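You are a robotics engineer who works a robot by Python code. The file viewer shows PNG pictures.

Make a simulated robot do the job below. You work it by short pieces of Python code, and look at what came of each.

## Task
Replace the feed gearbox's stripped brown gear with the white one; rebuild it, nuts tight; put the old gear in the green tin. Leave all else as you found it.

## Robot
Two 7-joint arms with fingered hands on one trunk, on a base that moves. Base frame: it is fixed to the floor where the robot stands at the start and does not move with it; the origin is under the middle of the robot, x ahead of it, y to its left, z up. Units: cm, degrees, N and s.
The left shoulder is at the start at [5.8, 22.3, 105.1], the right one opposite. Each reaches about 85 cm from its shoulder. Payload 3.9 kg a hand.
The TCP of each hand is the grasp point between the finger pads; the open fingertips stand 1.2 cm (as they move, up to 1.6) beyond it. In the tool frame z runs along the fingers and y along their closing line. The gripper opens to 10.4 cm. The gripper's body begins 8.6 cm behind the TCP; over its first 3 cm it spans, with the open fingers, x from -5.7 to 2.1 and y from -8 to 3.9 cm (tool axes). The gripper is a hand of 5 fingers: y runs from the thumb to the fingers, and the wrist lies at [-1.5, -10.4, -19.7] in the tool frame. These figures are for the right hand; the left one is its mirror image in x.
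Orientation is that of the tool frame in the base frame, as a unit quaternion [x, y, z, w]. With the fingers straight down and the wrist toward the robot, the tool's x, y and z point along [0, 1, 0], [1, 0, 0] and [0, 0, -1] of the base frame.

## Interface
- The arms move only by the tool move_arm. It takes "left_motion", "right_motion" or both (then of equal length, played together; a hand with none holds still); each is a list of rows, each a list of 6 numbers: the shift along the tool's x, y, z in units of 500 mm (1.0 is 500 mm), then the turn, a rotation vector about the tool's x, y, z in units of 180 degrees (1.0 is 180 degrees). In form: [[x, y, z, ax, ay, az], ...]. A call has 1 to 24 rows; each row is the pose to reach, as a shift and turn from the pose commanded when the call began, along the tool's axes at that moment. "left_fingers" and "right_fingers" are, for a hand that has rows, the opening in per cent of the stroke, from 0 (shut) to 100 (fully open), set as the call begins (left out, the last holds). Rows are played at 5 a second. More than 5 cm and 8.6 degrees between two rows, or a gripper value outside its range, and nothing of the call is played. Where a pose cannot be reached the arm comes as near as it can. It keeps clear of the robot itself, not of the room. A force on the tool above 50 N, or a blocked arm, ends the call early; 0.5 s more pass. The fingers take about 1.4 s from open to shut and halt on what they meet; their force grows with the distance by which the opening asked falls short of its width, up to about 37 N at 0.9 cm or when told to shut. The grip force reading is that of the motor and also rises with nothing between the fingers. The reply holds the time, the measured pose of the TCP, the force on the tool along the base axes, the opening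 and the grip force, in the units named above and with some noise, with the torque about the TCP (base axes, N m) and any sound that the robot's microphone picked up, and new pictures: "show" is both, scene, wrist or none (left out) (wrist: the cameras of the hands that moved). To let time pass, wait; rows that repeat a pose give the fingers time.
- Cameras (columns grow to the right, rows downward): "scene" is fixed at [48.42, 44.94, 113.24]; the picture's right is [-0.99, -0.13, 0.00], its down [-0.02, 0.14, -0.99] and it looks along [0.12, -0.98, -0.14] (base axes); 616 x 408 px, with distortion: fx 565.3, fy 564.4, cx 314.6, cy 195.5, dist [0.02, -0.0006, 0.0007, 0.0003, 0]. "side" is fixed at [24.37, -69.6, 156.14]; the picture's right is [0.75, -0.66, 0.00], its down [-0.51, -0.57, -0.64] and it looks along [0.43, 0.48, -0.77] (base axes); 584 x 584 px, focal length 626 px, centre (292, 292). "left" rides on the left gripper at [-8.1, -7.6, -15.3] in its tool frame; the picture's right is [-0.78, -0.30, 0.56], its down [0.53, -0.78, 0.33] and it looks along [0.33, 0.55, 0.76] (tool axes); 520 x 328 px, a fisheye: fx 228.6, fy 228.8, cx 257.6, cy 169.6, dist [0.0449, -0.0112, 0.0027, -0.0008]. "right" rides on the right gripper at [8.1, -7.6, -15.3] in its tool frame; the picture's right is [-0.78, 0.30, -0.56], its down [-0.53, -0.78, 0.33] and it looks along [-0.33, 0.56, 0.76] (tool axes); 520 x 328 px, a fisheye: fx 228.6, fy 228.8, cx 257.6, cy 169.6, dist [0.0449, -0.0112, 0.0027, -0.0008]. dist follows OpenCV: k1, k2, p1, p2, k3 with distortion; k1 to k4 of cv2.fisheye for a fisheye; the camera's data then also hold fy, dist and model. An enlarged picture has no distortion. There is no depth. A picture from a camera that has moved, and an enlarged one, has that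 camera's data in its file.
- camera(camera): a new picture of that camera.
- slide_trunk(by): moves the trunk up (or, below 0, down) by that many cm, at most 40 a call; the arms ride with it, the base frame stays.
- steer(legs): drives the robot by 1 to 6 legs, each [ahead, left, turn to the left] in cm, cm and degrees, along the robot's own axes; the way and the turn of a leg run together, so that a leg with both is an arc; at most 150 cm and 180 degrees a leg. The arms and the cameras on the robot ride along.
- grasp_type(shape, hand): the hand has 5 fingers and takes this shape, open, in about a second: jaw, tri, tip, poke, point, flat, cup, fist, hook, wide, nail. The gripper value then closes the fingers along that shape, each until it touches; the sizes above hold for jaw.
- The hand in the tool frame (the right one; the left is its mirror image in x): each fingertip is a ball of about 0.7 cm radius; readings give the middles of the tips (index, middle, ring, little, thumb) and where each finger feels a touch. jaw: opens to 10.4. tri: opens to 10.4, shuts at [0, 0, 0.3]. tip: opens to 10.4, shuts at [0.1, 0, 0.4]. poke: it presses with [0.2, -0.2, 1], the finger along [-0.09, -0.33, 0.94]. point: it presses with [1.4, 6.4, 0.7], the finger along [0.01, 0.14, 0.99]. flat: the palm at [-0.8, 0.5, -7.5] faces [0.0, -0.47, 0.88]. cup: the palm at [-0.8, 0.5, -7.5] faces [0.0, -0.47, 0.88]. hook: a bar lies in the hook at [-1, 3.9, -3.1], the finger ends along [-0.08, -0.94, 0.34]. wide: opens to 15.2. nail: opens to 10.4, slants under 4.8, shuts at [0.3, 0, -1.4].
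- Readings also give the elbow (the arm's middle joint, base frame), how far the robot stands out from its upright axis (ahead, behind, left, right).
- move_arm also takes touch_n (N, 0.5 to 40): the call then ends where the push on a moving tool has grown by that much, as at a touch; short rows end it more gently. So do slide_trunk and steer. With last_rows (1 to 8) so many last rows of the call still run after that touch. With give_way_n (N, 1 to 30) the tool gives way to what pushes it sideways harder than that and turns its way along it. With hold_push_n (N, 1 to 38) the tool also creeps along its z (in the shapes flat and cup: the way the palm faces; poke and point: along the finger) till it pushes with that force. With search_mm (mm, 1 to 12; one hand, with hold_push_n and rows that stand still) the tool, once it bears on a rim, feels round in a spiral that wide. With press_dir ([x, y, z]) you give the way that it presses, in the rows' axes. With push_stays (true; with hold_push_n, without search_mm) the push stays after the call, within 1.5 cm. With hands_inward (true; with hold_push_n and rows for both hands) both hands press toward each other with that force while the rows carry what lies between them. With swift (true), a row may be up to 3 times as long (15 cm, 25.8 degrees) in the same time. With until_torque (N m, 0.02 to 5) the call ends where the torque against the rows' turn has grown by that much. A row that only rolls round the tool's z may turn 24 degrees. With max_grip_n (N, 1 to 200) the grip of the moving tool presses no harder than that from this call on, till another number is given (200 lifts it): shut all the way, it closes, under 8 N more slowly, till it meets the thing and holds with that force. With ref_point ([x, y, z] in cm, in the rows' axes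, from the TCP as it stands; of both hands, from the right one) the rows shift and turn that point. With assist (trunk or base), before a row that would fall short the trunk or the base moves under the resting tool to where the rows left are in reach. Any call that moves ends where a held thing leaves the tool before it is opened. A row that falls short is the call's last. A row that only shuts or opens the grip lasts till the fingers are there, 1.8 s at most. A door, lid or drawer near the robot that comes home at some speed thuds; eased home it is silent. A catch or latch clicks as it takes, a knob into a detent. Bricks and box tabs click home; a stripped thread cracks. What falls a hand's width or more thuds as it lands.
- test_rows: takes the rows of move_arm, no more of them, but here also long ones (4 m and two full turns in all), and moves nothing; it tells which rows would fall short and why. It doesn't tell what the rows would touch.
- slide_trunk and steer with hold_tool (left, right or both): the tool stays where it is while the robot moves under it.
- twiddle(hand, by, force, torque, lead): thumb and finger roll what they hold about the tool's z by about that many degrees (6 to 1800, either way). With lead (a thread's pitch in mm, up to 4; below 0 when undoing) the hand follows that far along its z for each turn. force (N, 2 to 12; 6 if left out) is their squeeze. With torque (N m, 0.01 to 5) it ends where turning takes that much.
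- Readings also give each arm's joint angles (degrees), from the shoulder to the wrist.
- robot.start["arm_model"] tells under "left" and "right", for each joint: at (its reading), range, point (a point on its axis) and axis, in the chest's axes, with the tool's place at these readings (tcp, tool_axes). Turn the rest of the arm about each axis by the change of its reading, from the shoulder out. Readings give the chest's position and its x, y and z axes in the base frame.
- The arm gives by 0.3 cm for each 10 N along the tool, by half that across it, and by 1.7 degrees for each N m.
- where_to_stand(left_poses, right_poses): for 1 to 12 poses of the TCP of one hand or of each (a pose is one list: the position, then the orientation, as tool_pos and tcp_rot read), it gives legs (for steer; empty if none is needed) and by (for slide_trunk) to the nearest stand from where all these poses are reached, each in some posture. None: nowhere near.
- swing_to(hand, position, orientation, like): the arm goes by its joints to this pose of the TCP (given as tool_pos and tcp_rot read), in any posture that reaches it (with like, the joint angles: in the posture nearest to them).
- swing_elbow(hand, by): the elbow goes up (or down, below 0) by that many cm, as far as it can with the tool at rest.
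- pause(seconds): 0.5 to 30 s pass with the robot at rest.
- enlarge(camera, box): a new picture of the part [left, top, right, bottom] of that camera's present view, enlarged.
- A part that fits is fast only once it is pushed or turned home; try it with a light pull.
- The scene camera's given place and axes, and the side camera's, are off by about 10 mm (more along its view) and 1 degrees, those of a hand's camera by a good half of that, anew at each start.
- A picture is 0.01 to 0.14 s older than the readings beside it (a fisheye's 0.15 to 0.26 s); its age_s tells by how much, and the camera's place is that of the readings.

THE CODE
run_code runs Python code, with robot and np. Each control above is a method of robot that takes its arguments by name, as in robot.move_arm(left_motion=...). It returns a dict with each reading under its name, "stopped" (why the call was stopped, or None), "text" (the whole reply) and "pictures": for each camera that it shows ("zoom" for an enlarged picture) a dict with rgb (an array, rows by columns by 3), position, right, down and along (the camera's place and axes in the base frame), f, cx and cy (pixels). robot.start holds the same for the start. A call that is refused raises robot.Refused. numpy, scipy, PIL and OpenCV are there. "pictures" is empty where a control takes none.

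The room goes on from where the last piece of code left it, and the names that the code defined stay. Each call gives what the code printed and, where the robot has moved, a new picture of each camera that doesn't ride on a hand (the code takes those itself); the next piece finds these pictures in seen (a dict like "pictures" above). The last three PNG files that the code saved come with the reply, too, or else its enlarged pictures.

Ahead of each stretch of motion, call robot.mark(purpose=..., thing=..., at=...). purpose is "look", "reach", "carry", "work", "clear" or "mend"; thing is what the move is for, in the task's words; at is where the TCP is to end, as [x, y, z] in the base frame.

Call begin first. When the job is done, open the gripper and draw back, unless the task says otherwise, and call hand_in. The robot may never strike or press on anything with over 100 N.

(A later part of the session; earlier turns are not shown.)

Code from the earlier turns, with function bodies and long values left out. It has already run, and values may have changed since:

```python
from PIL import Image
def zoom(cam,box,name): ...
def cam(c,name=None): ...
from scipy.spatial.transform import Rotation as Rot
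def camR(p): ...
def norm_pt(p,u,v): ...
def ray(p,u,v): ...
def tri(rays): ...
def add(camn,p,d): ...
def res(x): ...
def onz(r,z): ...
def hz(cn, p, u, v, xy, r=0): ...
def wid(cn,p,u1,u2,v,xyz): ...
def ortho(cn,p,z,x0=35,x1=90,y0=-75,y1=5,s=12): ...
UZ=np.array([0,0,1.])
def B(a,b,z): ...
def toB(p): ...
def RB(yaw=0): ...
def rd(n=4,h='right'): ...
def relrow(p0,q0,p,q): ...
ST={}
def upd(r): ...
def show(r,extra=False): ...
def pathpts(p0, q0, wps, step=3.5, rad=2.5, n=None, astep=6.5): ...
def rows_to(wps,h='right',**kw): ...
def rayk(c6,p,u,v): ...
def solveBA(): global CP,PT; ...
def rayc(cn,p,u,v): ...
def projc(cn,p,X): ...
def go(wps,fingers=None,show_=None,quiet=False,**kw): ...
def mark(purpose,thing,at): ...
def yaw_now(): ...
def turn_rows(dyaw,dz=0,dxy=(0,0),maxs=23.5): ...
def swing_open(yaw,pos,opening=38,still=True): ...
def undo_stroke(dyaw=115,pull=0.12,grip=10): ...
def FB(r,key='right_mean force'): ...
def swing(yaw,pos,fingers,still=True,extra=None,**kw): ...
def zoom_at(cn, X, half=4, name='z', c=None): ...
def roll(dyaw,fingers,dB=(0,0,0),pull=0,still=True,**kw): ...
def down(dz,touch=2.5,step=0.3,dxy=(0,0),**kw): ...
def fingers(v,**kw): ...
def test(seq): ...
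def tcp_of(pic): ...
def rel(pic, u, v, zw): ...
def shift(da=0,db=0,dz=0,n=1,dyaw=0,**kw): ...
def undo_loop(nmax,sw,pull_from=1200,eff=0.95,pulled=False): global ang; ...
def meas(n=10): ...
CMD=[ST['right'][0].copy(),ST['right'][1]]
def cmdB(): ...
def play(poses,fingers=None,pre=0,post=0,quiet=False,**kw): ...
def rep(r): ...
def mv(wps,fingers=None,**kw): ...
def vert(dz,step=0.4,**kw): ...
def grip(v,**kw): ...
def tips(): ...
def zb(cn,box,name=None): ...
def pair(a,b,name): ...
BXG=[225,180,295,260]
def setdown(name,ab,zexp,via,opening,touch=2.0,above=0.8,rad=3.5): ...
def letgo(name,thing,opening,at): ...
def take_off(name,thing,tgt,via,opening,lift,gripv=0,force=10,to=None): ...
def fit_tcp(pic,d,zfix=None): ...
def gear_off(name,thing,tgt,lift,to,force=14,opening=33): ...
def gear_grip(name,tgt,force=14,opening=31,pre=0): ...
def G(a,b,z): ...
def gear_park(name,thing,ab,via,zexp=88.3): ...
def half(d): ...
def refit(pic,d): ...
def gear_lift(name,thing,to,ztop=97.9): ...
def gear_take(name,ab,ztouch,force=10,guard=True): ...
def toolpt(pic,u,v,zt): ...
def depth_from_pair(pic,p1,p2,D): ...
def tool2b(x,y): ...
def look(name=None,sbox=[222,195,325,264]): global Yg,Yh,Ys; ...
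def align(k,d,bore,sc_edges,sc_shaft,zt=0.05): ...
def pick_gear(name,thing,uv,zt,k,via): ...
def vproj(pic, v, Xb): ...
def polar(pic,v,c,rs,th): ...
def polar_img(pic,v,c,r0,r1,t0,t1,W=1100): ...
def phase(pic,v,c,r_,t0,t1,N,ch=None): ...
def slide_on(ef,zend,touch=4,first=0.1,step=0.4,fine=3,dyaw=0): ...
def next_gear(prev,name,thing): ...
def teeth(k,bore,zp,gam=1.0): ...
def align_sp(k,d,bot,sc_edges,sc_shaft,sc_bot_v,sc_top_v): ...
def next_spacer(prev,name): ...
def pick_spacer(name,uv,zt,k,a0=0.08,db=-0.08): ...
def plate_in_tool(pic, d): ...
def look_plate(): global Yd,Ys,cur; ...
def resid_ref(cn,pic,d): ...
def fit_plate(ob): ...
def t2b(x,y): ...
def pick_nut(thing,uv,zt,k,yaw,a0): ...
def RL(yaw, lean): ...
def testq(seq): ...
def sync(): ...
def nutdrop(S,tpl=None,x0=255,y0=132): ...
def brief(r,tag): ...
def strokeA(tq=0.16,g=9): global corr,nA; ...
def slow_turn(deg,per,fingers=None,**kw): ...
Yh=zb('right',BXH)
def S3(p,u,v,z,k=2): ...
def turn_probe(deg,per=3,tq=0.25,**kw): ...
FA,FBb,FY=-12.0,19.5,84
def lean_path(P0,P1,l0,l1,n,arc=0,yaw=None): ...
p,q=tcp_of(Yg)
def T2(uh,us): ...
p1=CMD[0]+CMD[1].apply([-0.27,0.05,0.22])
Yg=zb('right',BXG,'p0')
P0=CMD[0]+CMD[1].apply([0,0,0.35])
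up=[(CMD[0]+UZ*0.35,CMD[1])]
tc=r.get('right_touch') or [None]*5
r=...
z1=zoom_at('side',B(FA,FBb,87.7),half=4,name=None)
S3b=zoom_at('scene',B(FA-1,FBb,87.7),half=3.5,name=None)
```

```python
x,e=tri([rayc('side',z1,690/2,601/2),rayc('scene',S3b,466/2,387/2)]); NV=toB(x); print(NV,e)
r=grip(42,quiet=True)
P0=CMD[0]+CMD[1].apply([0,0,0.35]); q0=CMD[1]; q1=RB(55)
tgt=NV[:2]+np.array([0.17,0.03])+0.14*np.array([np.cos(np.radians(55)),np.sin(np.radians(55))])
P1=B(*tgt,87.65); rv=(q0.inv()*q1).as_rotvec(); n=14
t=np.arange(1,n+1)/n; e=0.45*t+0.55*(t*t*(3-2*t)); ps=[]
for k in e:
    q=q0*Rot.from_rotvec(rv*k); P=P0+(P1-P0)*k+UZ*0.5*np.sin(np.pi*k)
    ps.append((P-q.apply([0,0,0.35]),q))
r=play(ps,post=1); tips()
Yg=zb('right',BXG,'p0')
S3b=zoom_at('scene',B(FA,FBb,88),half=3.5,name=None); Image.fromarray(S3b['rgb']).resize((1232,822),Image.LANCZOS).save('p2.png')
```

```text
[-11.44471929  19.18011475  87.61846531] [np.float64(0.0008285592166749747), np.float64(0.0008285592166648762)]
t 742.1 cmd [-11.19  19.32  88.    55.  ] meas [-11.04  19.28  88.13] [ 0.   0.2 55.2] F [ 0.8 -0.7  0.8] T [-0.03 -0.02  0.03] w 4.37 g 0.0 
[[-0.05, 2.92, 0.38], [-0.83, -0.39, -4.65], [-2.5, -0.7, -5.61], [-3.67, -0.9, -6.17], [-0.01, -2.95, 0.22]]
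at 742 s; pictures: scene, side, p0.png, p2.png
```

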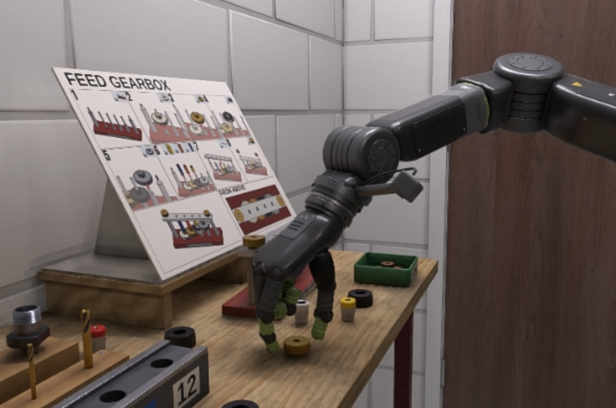

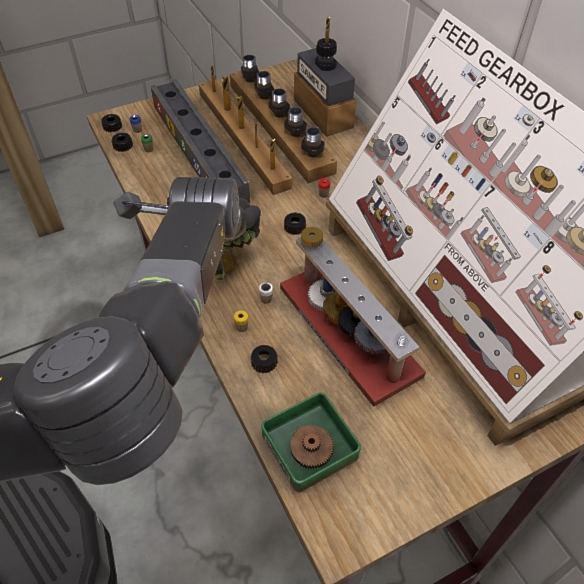

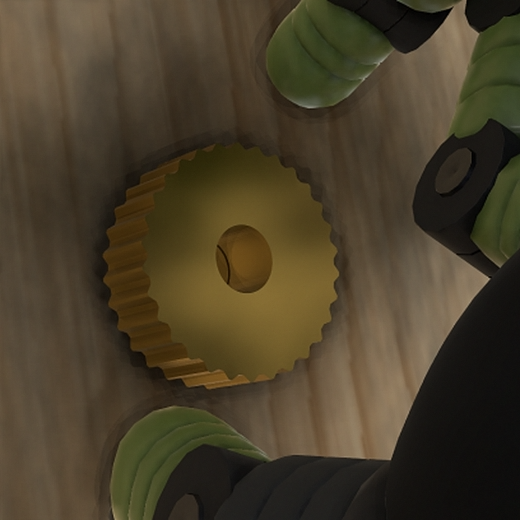

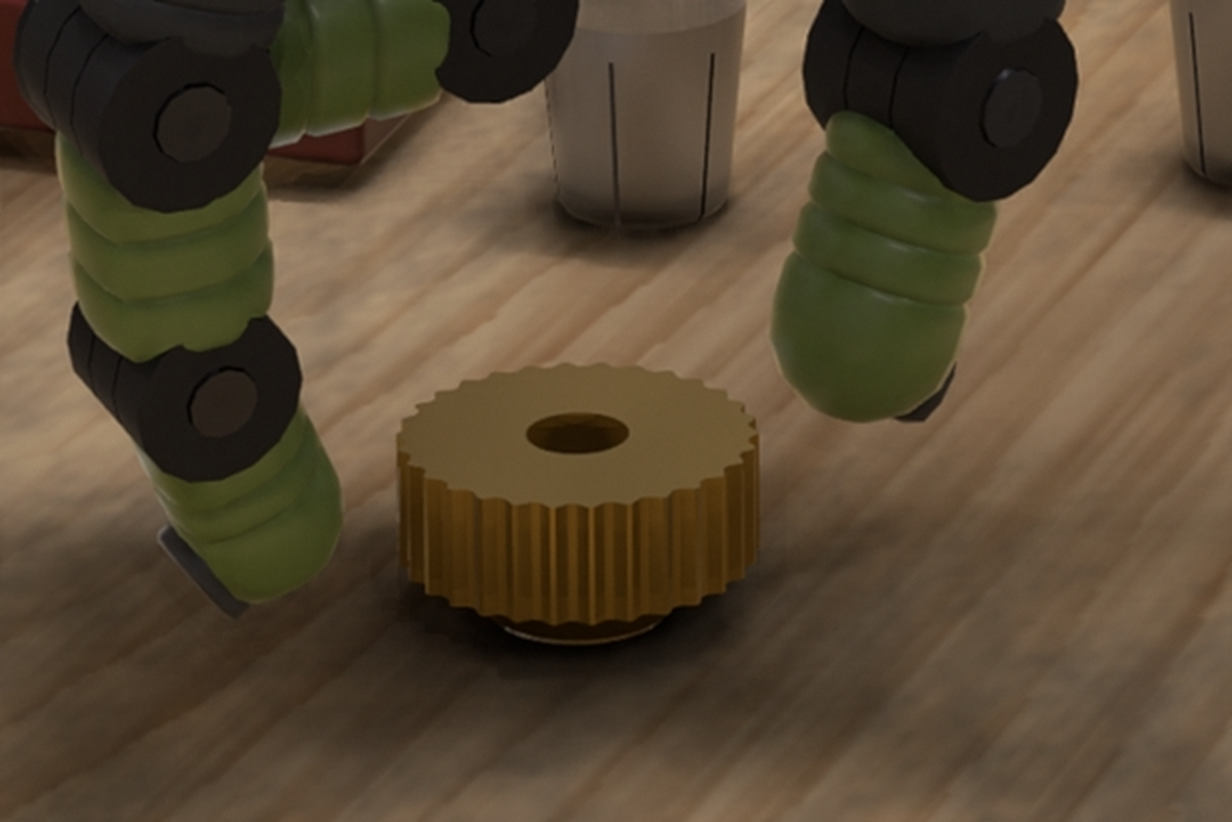

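```python
p,q=tcp_of(Yg)
n_=T2((244,258),(577,433)); i_=T2((311,62),(262,522)); t_=T2((176,468),(868,328)); print(n_,i_,t_,sep='\n')
mid=(i_[0]+t_[0])/2; d=n_[0]-mid; print('nut top from pinch middle',d)
zt=d[2]+0.32; print(zt,toolpt(Yg,244,258,zt))
tp=toolpt(Yg,244,258,zt)
sh=np.array([tp[0]-0.02,tp[1]+0.14,zt+0.1]); print('shift',sh)
if np.abs(sh).max()<0.8:
    mark('reach','nut',CMD[0]+CMD[1].apply(sh))
    p1=CMD[0]+CMD[1].apply(sh)
    r=play([((CMD[0]+p1)/2,CMD[1]),(p1,CMD[1])],quiet=True)
    r=play([],fingers=0,pre=3,max_grip_n=9); tips()
    Yg=zb('right',BXG,'p0')
    S3b=zoom_at('scene',B(FA,FBb,88),half=3.5,name=None); Image.fromarray(S3b['rgb']).resize((1232,822),Image.LANCZOS).save('p2.png')
```

```text
(array([ 0.05, -0.25,  0.54]), array([-11.3 ,  19.12,  87.69]), array([0.17, 0.17]))
(array([0.1 , 2.76, 0.52]), array([-9.63, 21.63, 87.71]), array([0.18, 0.18]))
(array([ 0.15, -3.05,  0.25]), array([-12.98,  16.88,  87.99]), array([0.19, 0.19]))
nut top from pinch middle [-0.075 -0.105  0.155]
0.47500000000000003 [-0.0782518 -0.1435751  0.475    ]
shift [-0.0982518 -0.0035751  0.575    ]
t 745.0 cmd [-11.12  19.27  87.42  55.  ] meas [-11.03  19.25  87.29] [-0.1  0.1 55.2] F [-0.  -0.2  0. ] T [-0.04  0.    0.  ] w 2.21 g 8.7 
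      touch [[0.08, 1.24, 0.36], None, None, None, [0.07, -1.62, 0.29]]
[[0.16, 1.62, 0.41], [-0.89, -0.36, -5.6], [-2.55, -0.61, -6.35], [-3.49, -0.73, -6.75], [-0.02, -2.06, 0.27]]
at 745 s; pictures: scene, side, p0.png, p2.png
```

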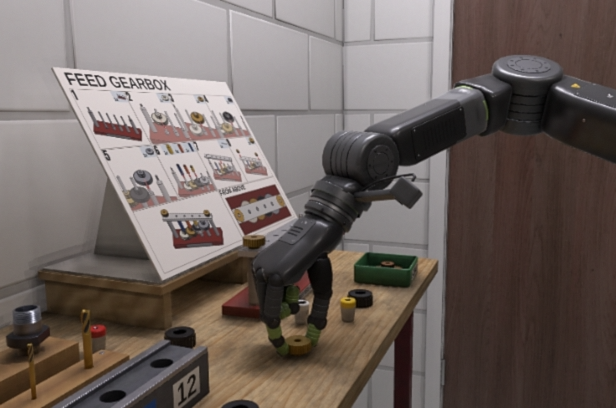

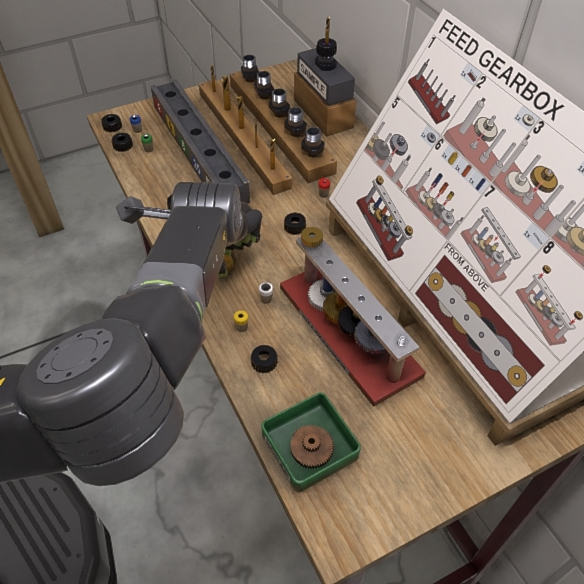

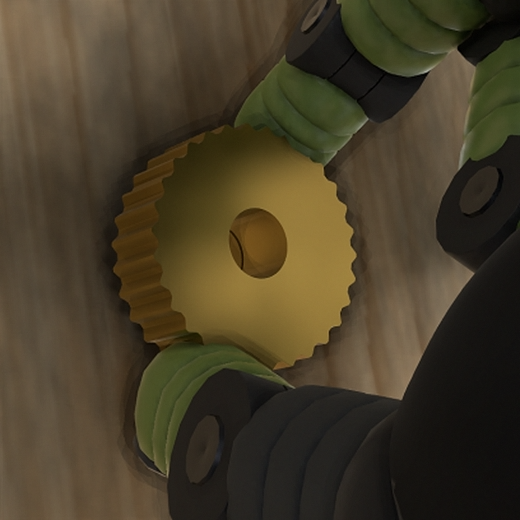

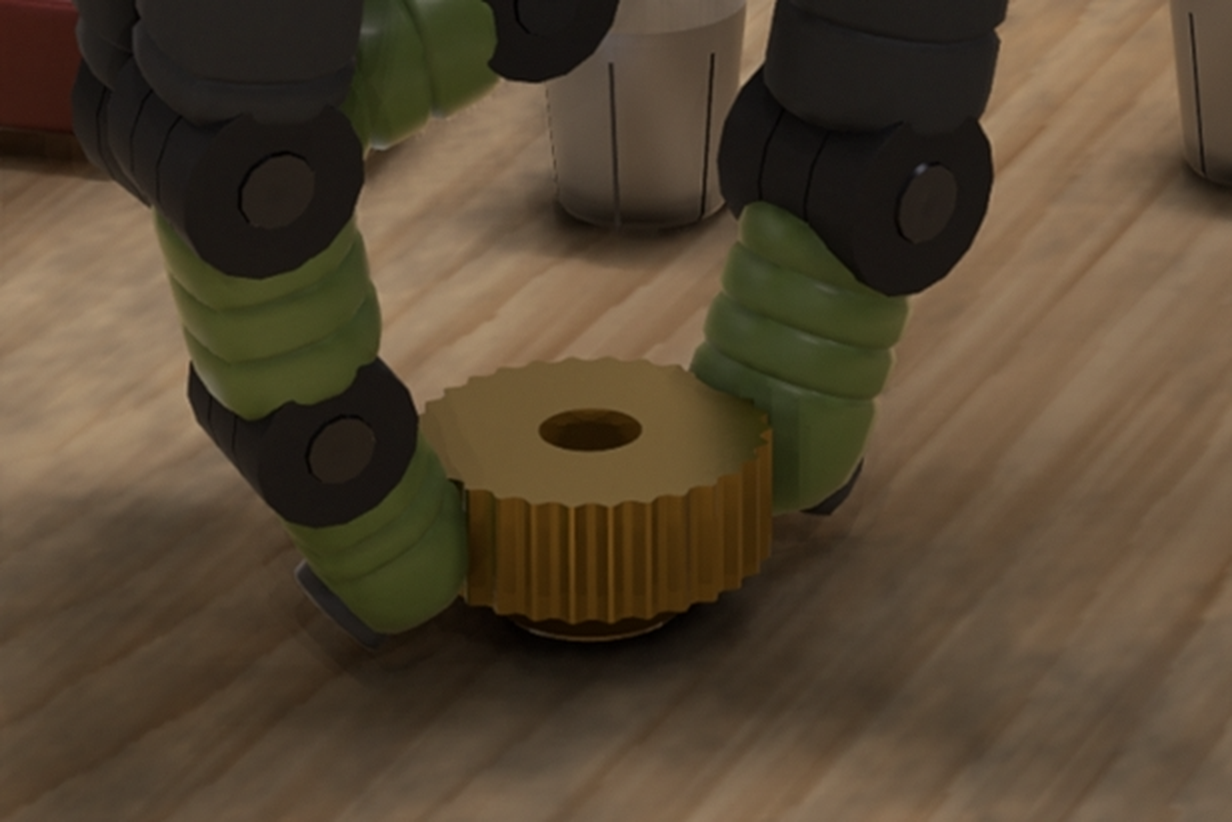

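```python
mark('carry','nut',B(0.3,-9.55,97.1))
c=cmdB(); q=CMD[1]
r=mv([(B(c[0],c[1]-0.3,93.5),q),B(-7,2,99.6),(B(0.28,-9.55,99.8),q),(B(0.28,-9.55,98.05),q)],rad=3,step=2.3,post=1); tips()
SBB=[272,196,326,232]
look(sbox=SBB)
```

```text
t 750.5 cmd [ 0.28 -9.55 98.05 55.  ] meas [ 0.41 -9.61 98.17] [ 0.   0.  55.2] F [-0.1 -0.7 -0.8] T [-0.    0.01 -0.02] w 2.13 g 9.5 
      touch [[0.06, 1.2, 0.44], None, None, None, [0.13, -1.62, 0.37]]
[[0.11, 1.69, 0.41], [-0.9, -0.25, -5.85], [-2.43, -0.5, -6.56], [-3.7, -0.53, -7.04], [-0.02, -2.06, 0.27]]
at 751 s; pictures: scene, side, p0.png, p1.png, p2.png
```

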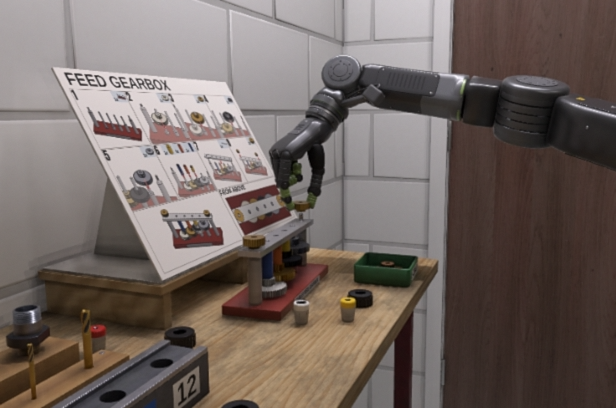

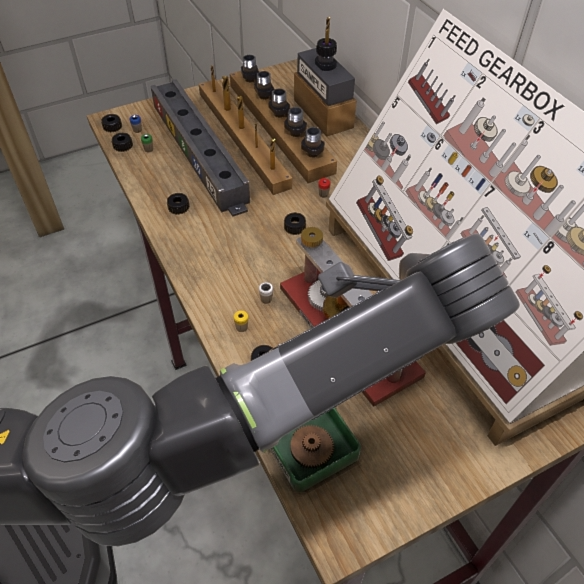

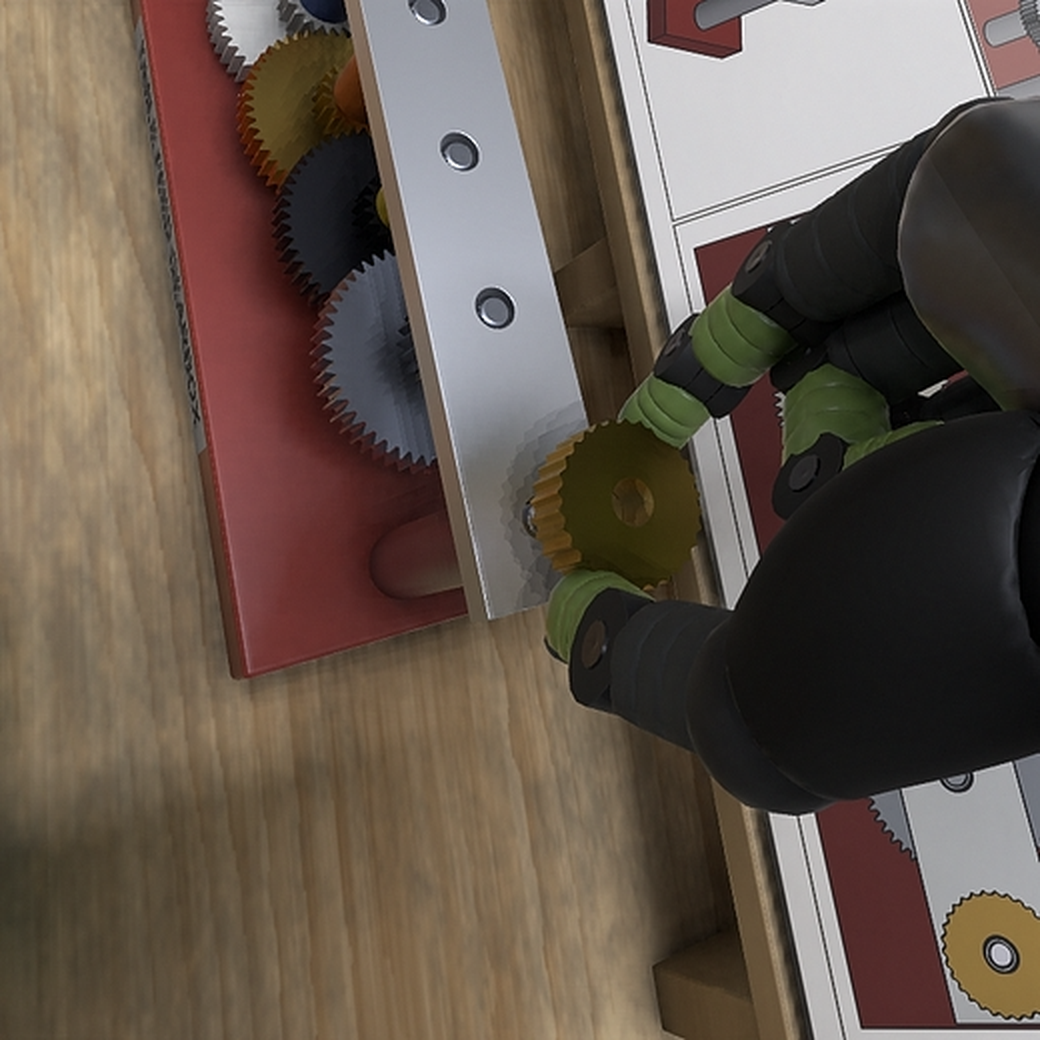

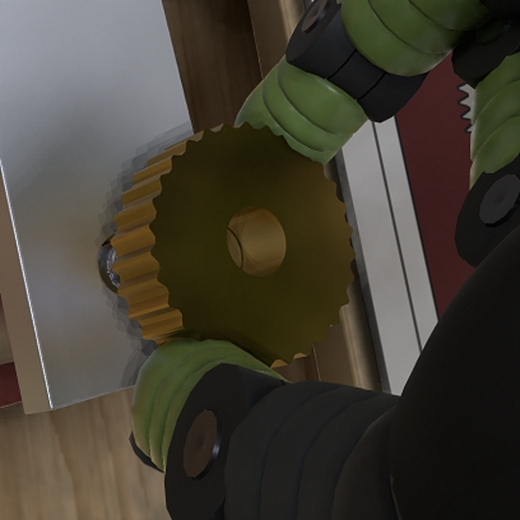

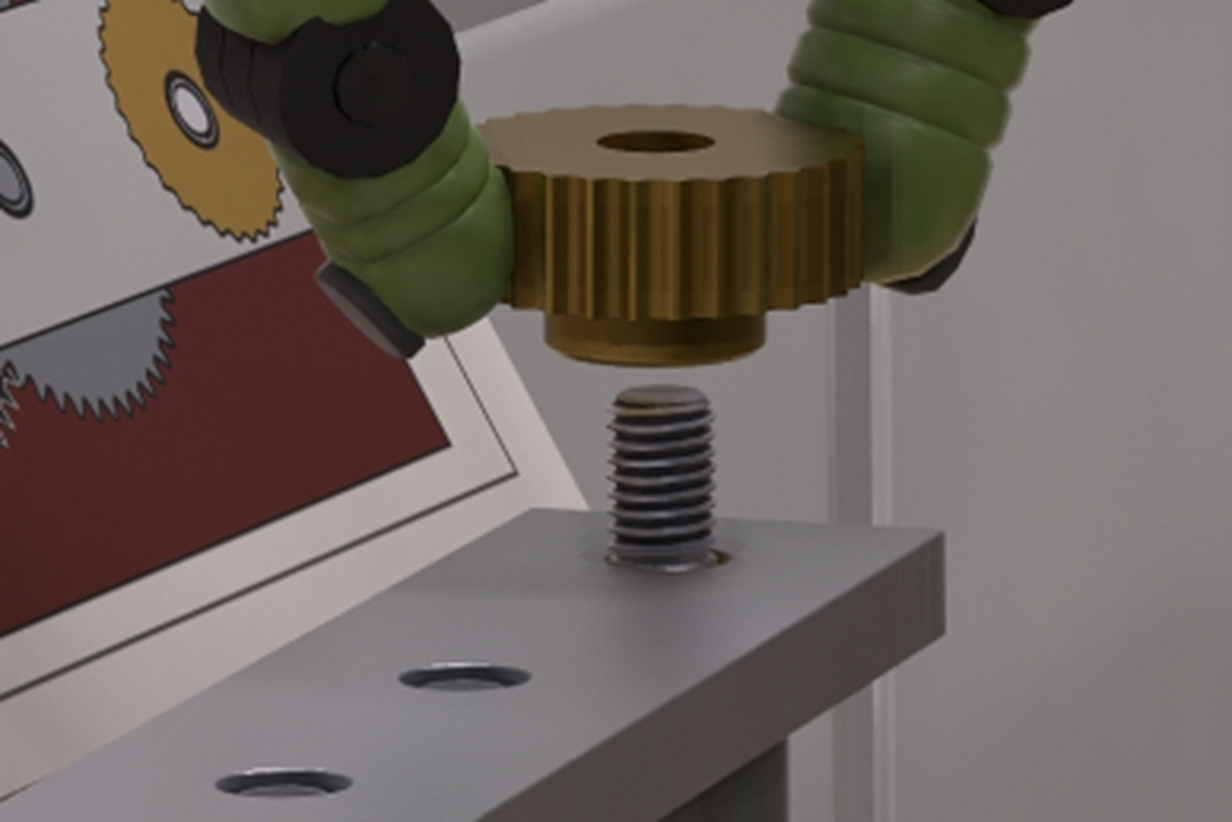

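```python
p,q=tcp_of(Yh); print(toB(p))
h4=rel(Yh,495/2,307/2,95.3)[0]; h3=rel(Yh,460/2,151/2,95.3)[0]; h2=rel(Yh,427/2,9/2,95.3)[0]; cn=rel(Yh,488/2,618/2,95.3)[0]
print(h2,h3,h4,cn)
u=(h4-h2); s=np.linalg.norm(u)/7.24; u/=np.linalg.norm(u); st=h4+u*4.42*s; print('scale',s,'stud hole',st)
print('hole left edge',rel(Yh,523/2,519/2,95.3)[0])
bo=rel(Yh,633/2,502/2,98.33)[0]; print('bore',bo,'err',bo-st)
o=toB(Yh['position']); dv=(st-o)[:2]; dv/=np.linalg.norm(dv); lat=np.array([-dv[1],dv[0]])
o2=toB(Ys['position']); d2=(st-o2)[:2]; d2/=np.linalg.norm(d2); rb=np.array([d2[1],-d2[0]])
ef=np.linalg.solve(np.array([lat,rb]),[(bo-st)[:2]@lat,-0.045]); print(lat,rb,ef)
```

```text
[ 0.27537922 -9.50164643 98.0145587 ]
[-1.06780343  2.09911178 95.3       ] [-0.76550692 -1.39467267 95.3       ] [-0.48663219 -4.95873175 95.3       ] [ -1.61277936 -11.02352616  95.3       ]
scale 0.9781396545661636 stud hole [-0.13182875 -9.26752573 95.3       ]
hole left edge [-0.57621803 -9.33388745 95.3       ]
bore [-6.26554380e-02 -9.54252774e+00  9.83300000e+01] err [ 0.06917331 -0.27500201  3.03      ]
[-0.17879238  0.98388683] [-0.92124275 -0.38898817] [ 0.15813839 -0.25883523]
at 751 s; pictures: none, as the robot has not moved
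```

```python
ab=cmdB()[:2]-np.array([0.14,-0.23]); q=CMD[1]; z0=CMD[0][2]
r=play([(B(*ab,z0-0.08),q),(B(*ab,z0-0.17),q)],post=1)
look(sbox=SBB)
```

```text
t 751.3 cmd [ 0.14 -9.32 97.88 55.  ] meas [ 0.37 -9.3  97.99] [ 0.   0.  55.2] F [-0.5 -0.6 -0.3] T [-0.    0.01  0.02] w 2.13 g 9.3 
      touch [[0.1, 1.21, 0.43], None, None, None, [0.04, -1.61, 0.29]]
at 751 s; pictures: scene, side, p0.png, p1.png, p2.png
```

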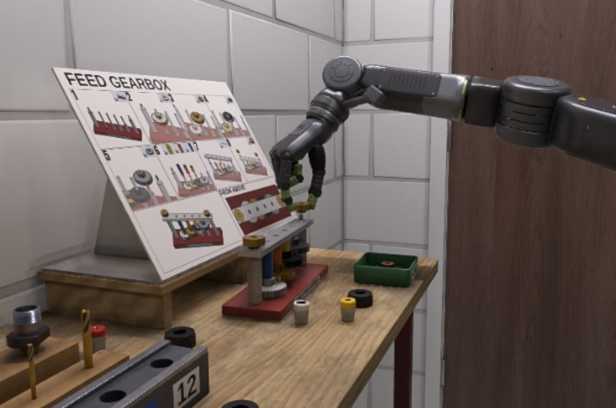

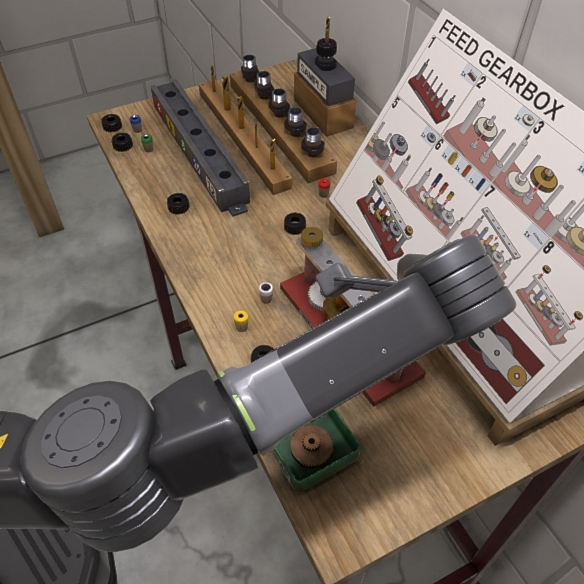

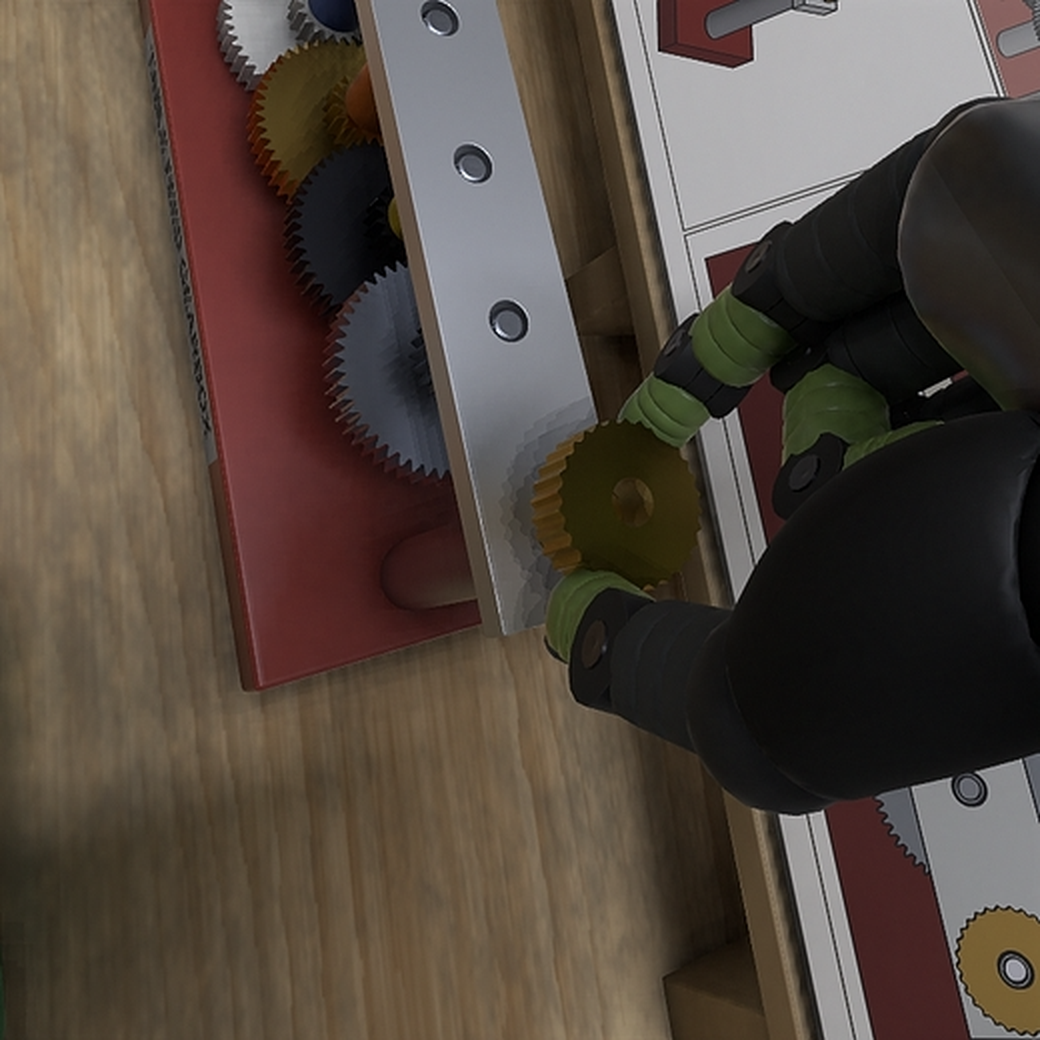

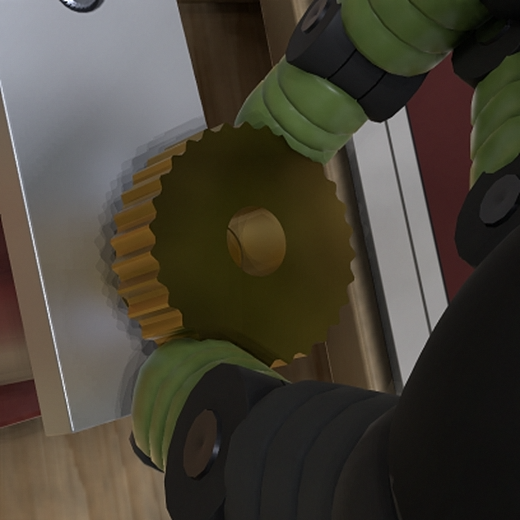

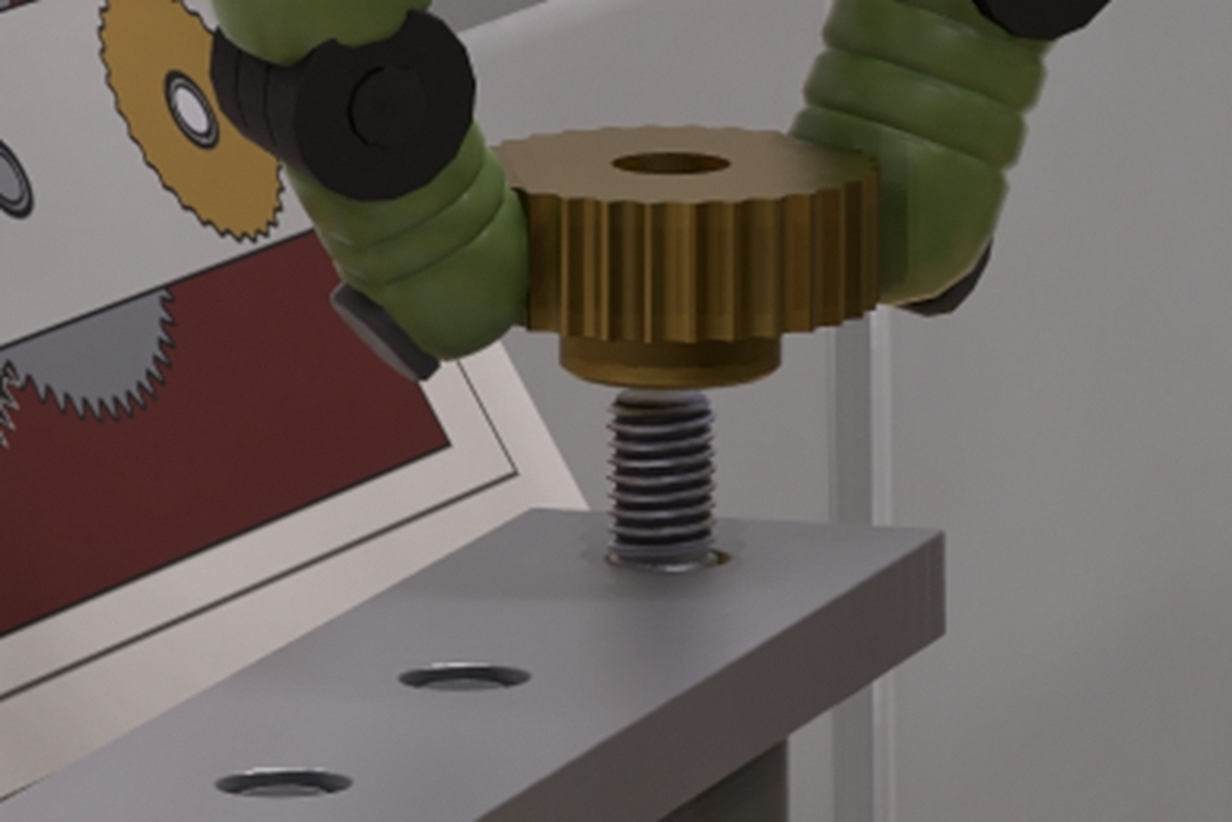

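```python
r=slide_on(np.array([-0.09,0.03]),96.8,touch=3,first=0.08,step=0.2,fine=1); tips()
look(sbox=SBB)
```

```text
t 753.4 cmd [ 0.27 -9.52 97.14 55.19] meas [ 0.27 -9.52 97.14] [ 0.1  0.1 55.2] F [ 0.7 -1.  -0.1] T [ 0.01 -0.03 -0.03] w 2.07 g 8.8 STOP stopped in row 6 (right hand): the force on the tool changed by as much as was asked; the commanded pose now lies on the row's line, as far along as t
      touch [[0.08, 1.2, 0.38], None, None, None, [0.01, -1.59, 0.32]]
[[0.11, 1.69, 0.41], [-0.9, -0.25, -5.85], [-2.43, -0.5, -6.56], [-3.7, -0.53, -7.04], [-0.02, -2.06, 0.27]]
at 753 s; pictures: scene, side, p0.png, p1.png, p2.png
```

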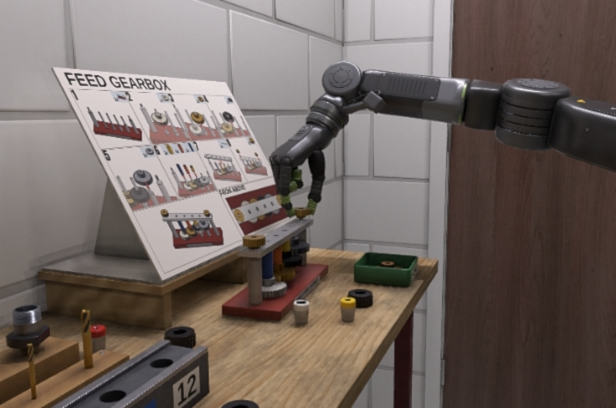

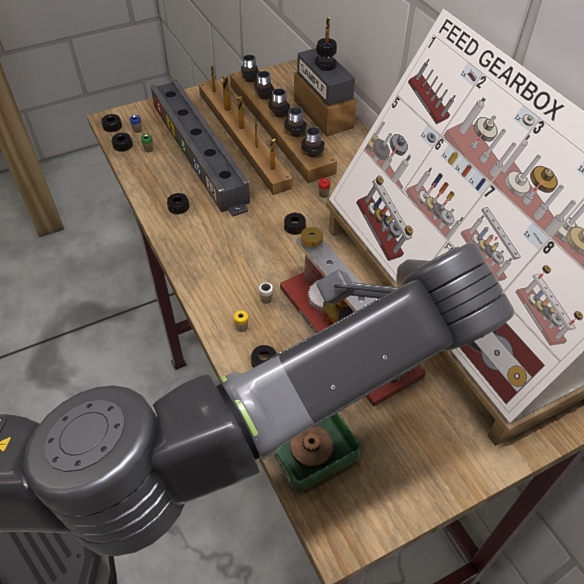

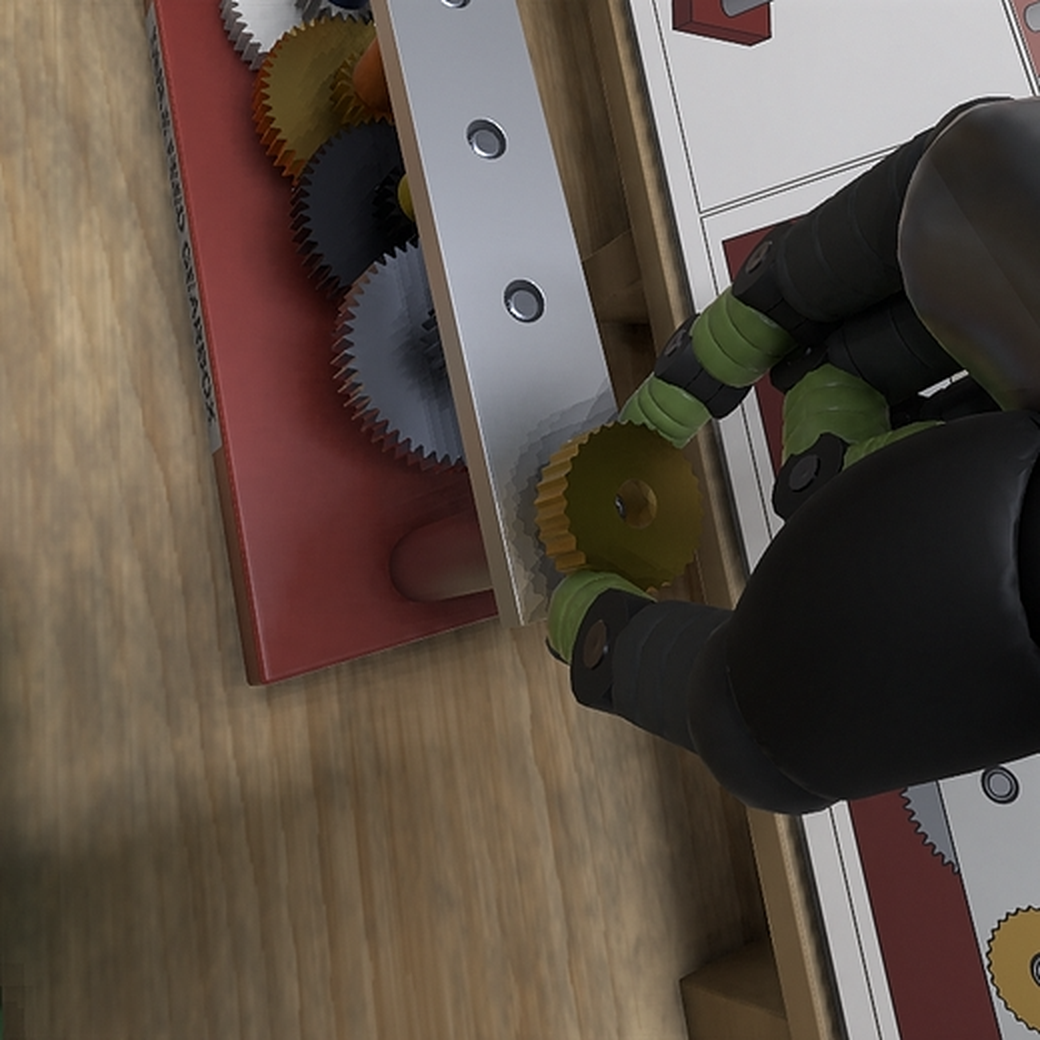

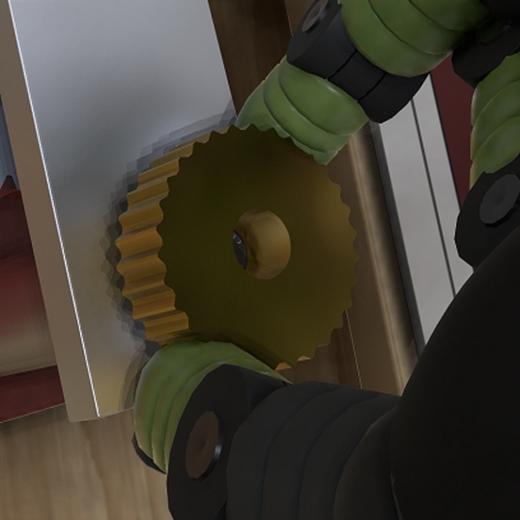

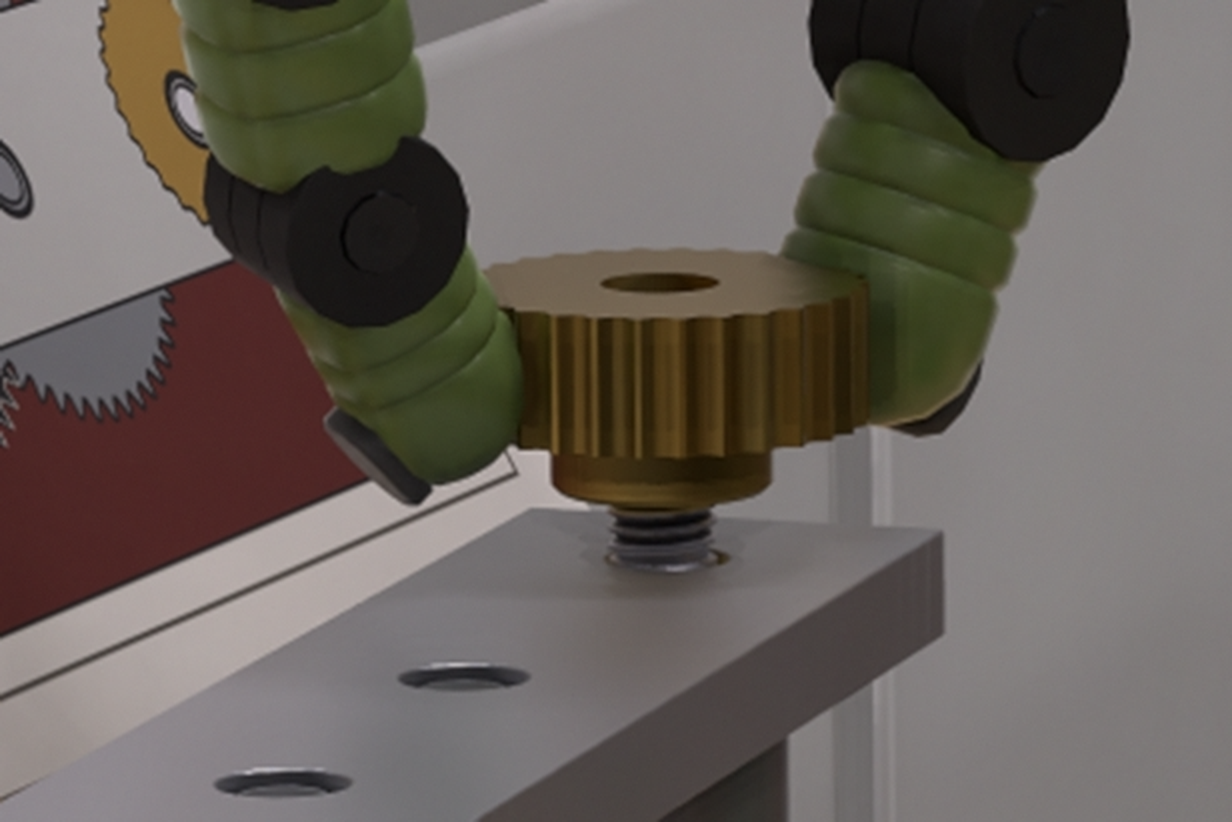

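```python
mark('work','nut',B(0.12,-9.55,96.7))
S0=Ys
TPLB=S0['rgb'][128:156,292:368].astype(np.float32)
def dropB(S):
    d=nutdrop(S,TPLB,292,128); return (round(d[0]*78/67.5,3),d[1],d[2])
r=roll(-115,None,dB=(-0.2,-0.28,0),still=False,hold_push_n=2.5); sync(); rep(r); tips()
S=zb('scene',SBB); print(dropB(S)); Image.fromarray(S['rgb']).resize((1232,822),Image.LANCZOS).save('p2.png')
Yg=zb('right',BXG,'p1')
```

```text
t 755.2 cmd [ 6.000e-02 -9.720e+00  9.692e+01 -5.994e+01] meas [ 6.000e-02 -9.720e+00  9.692e+01] [ -0.3  -0.2 -59.9] F [-1.9 -0.5 -0.3] T [-0.02 -0.01  0.  ] w 2.25 g 9.2 
      touch [[-0.05, 1.23, 0.35], None, None, None, [0.03, -1.59, 0.25]]
[[0.02, 1.75, 0.39], [-0.9, -0.25, -5.85], [-2.51, -0.37, -6.55], [-3.7, -0.53, -7.04], [-0.02, -2.06, 0.27]]
(np.float64(0.891), np.int64(8), 0.39)
at 755 s; pictures: scene, side, p2.png, p1.png
```

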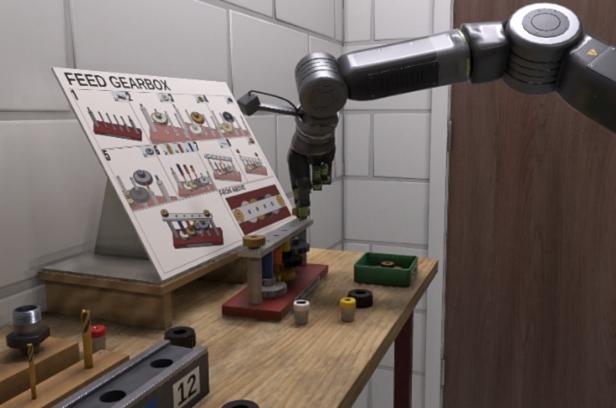

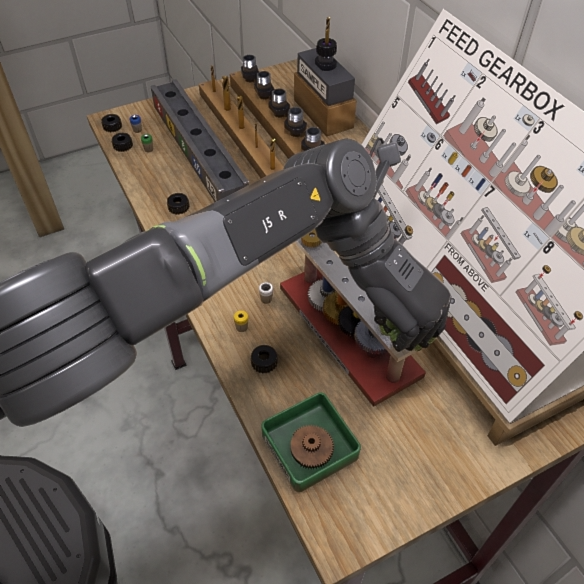

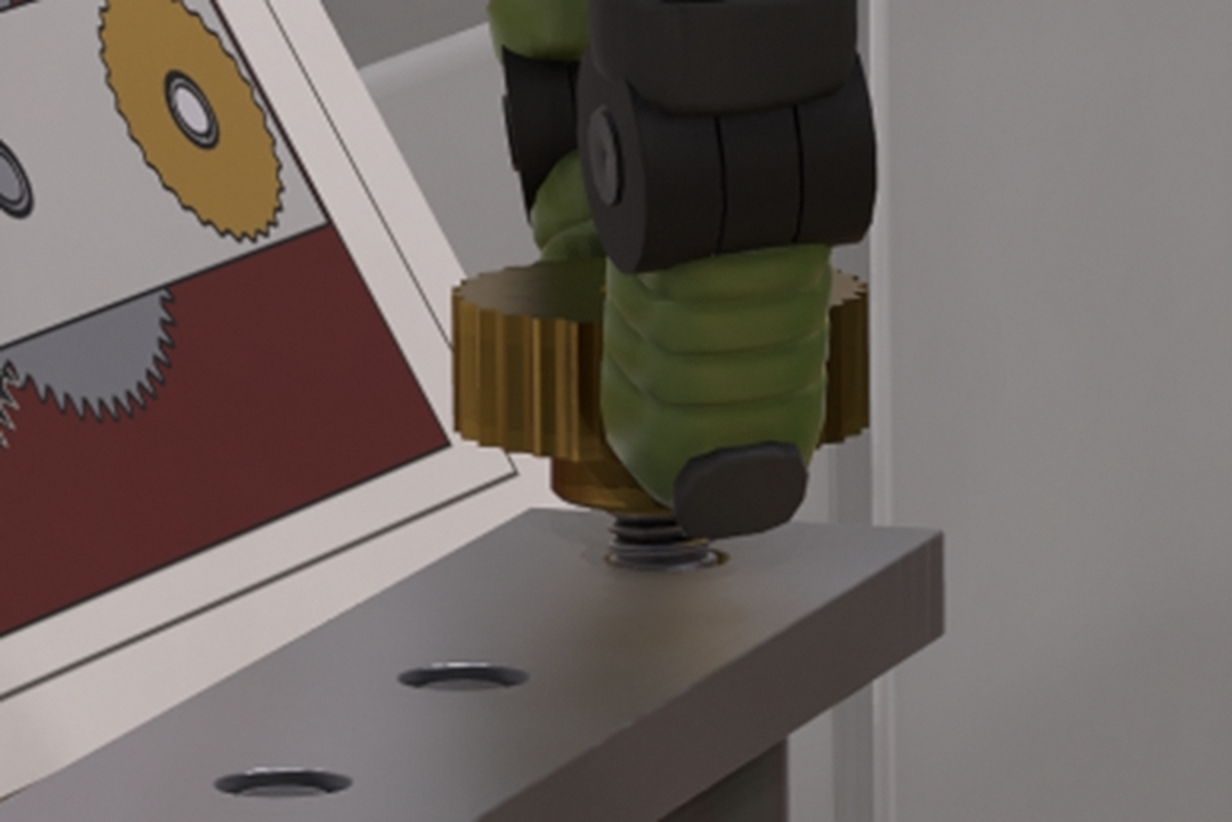

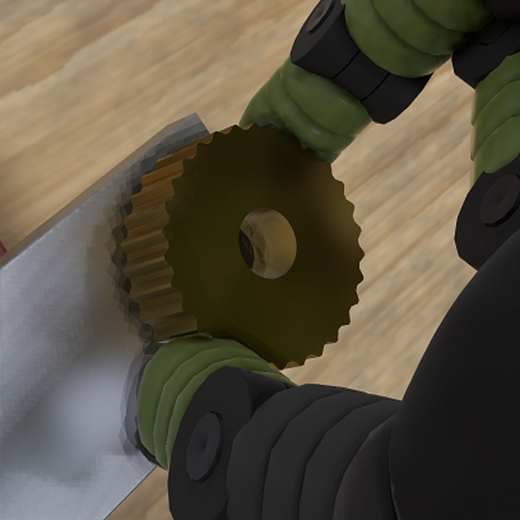

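```python
corr=np.array([0.03,0.26,0.12]); dprev=0; nB=1
def openB():
    global corr,dB_
    r=roll(115 if abs(yaw_now()+60)<2 else 55-yaw_now(),38,dB=corr); brief(r,'open')
    S=zb('scene',SBB); dB_=dropB(S); print('   drop',dB_)
    return S
def turnB():
    global corr,nB
    e=np.array([0.15,-9.42,97.33-dB_[0]-0.17])-toB(ST['right'][0])
    r=roll(-115,0,dB=(0.0,-0.22,-0.04),max_grip_n=9,until_torque=0.16); brief(r,'  turn'); nB+=1
    corr=np.array([0.0,0.22,0])+np.clip(0.25*e,-0.05,0.05)
    return r
S=openB()
for k in range(5):
    if dB_[2]<0.8 or dB_[0]-dprev<0.025: break
    dprev=dB_[0]
    r=turnB()
    if r['stopped']: break
    S=openB()
sync(); Image.fromarray(S['rgb']).resize((1232,822),Image.LANCZOS).save('p2.png'); Yg=zb('right',BXG,'p1'); print(nB)
```

```text
open 758.8 [ 0.3  -9.27 96.81] 55.0 F [ 0.  -0.6  0.6] Tz 0.0 w 3.81 g 0.0  
   drop (np.float64(0.04), np.int64(0), 0.99)
  turn 761.6 [ 0.17 -9.7  96.92] -59.8 F [-0.8  0.1 -0.5] Tz 0.06 w 2.31 g 9.3  
open 764.7 [ 5.000e-02 -9.490e+00  9.696e+01] 55.3 F [1.3 0.4 0.1] Tz -0.01 w 3.85 g 0.0  
   drop (np.float64(0.08), np.int64(0), 0.98)
  turn 767.1 [ 2.000e-02 -9.720e+00  9.696e+01] -60.1 F [-3.9  0.2  0.9] Tz 0.04 w 2.2 g 8.9  
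open 769.9 [ 0.16 -9.38 97.01] 55.0 F [-0.1 -1.2  0.2] Tz -0.04 w 3.98 g 0.1  
   drop (np.float64(0.118), np.int64(0), 1.0)
  turn 772.9 [ 0.17 -9.58 96.79] -59.9 F [-1.7  0.4  0.3] Tz 0.0 w 2.31 g 9.5  
open 775.9 [ 0.25 -9.34 96.8 ] 55.0 F [ 0.2 -0.1  0.2] Tz -0.02 w 3.83 g 0.1  
   drop (np.float64(0.157), np.int64(0), 0.98)
  turn 779.1 [ 0.11 -9.53 96.84] -59.6 F [-1.   1.8  0.1] Tz 0.05 w 2.14 g 9.3  
open 782.1 [ 0.13 -9.46 97.01] 55.0 F [ 0.2  0.4 -0.3] Tz 0.02 w 3.82 g 0.0  
   drop (np.float64(0.196), np.int64(0), 0.99)
  turn 784.9 [ 6.000e-02 -9.500e+00  9.694e+01] -60.1 F [-2.6  3.4  0.3] Tz 0.05 w 2.36 g 9.1  
open 787.7 [ 0.19 -9.51 96.96] 54.9 F [-0.   0.1  0. ] Tz 0.0 w 4.02 g 0.1  
   drop (np.float64(0.237), np.int64(0), 1.0)
6
at 788 s; pictures: scene, side, p2.png, p1.png
```

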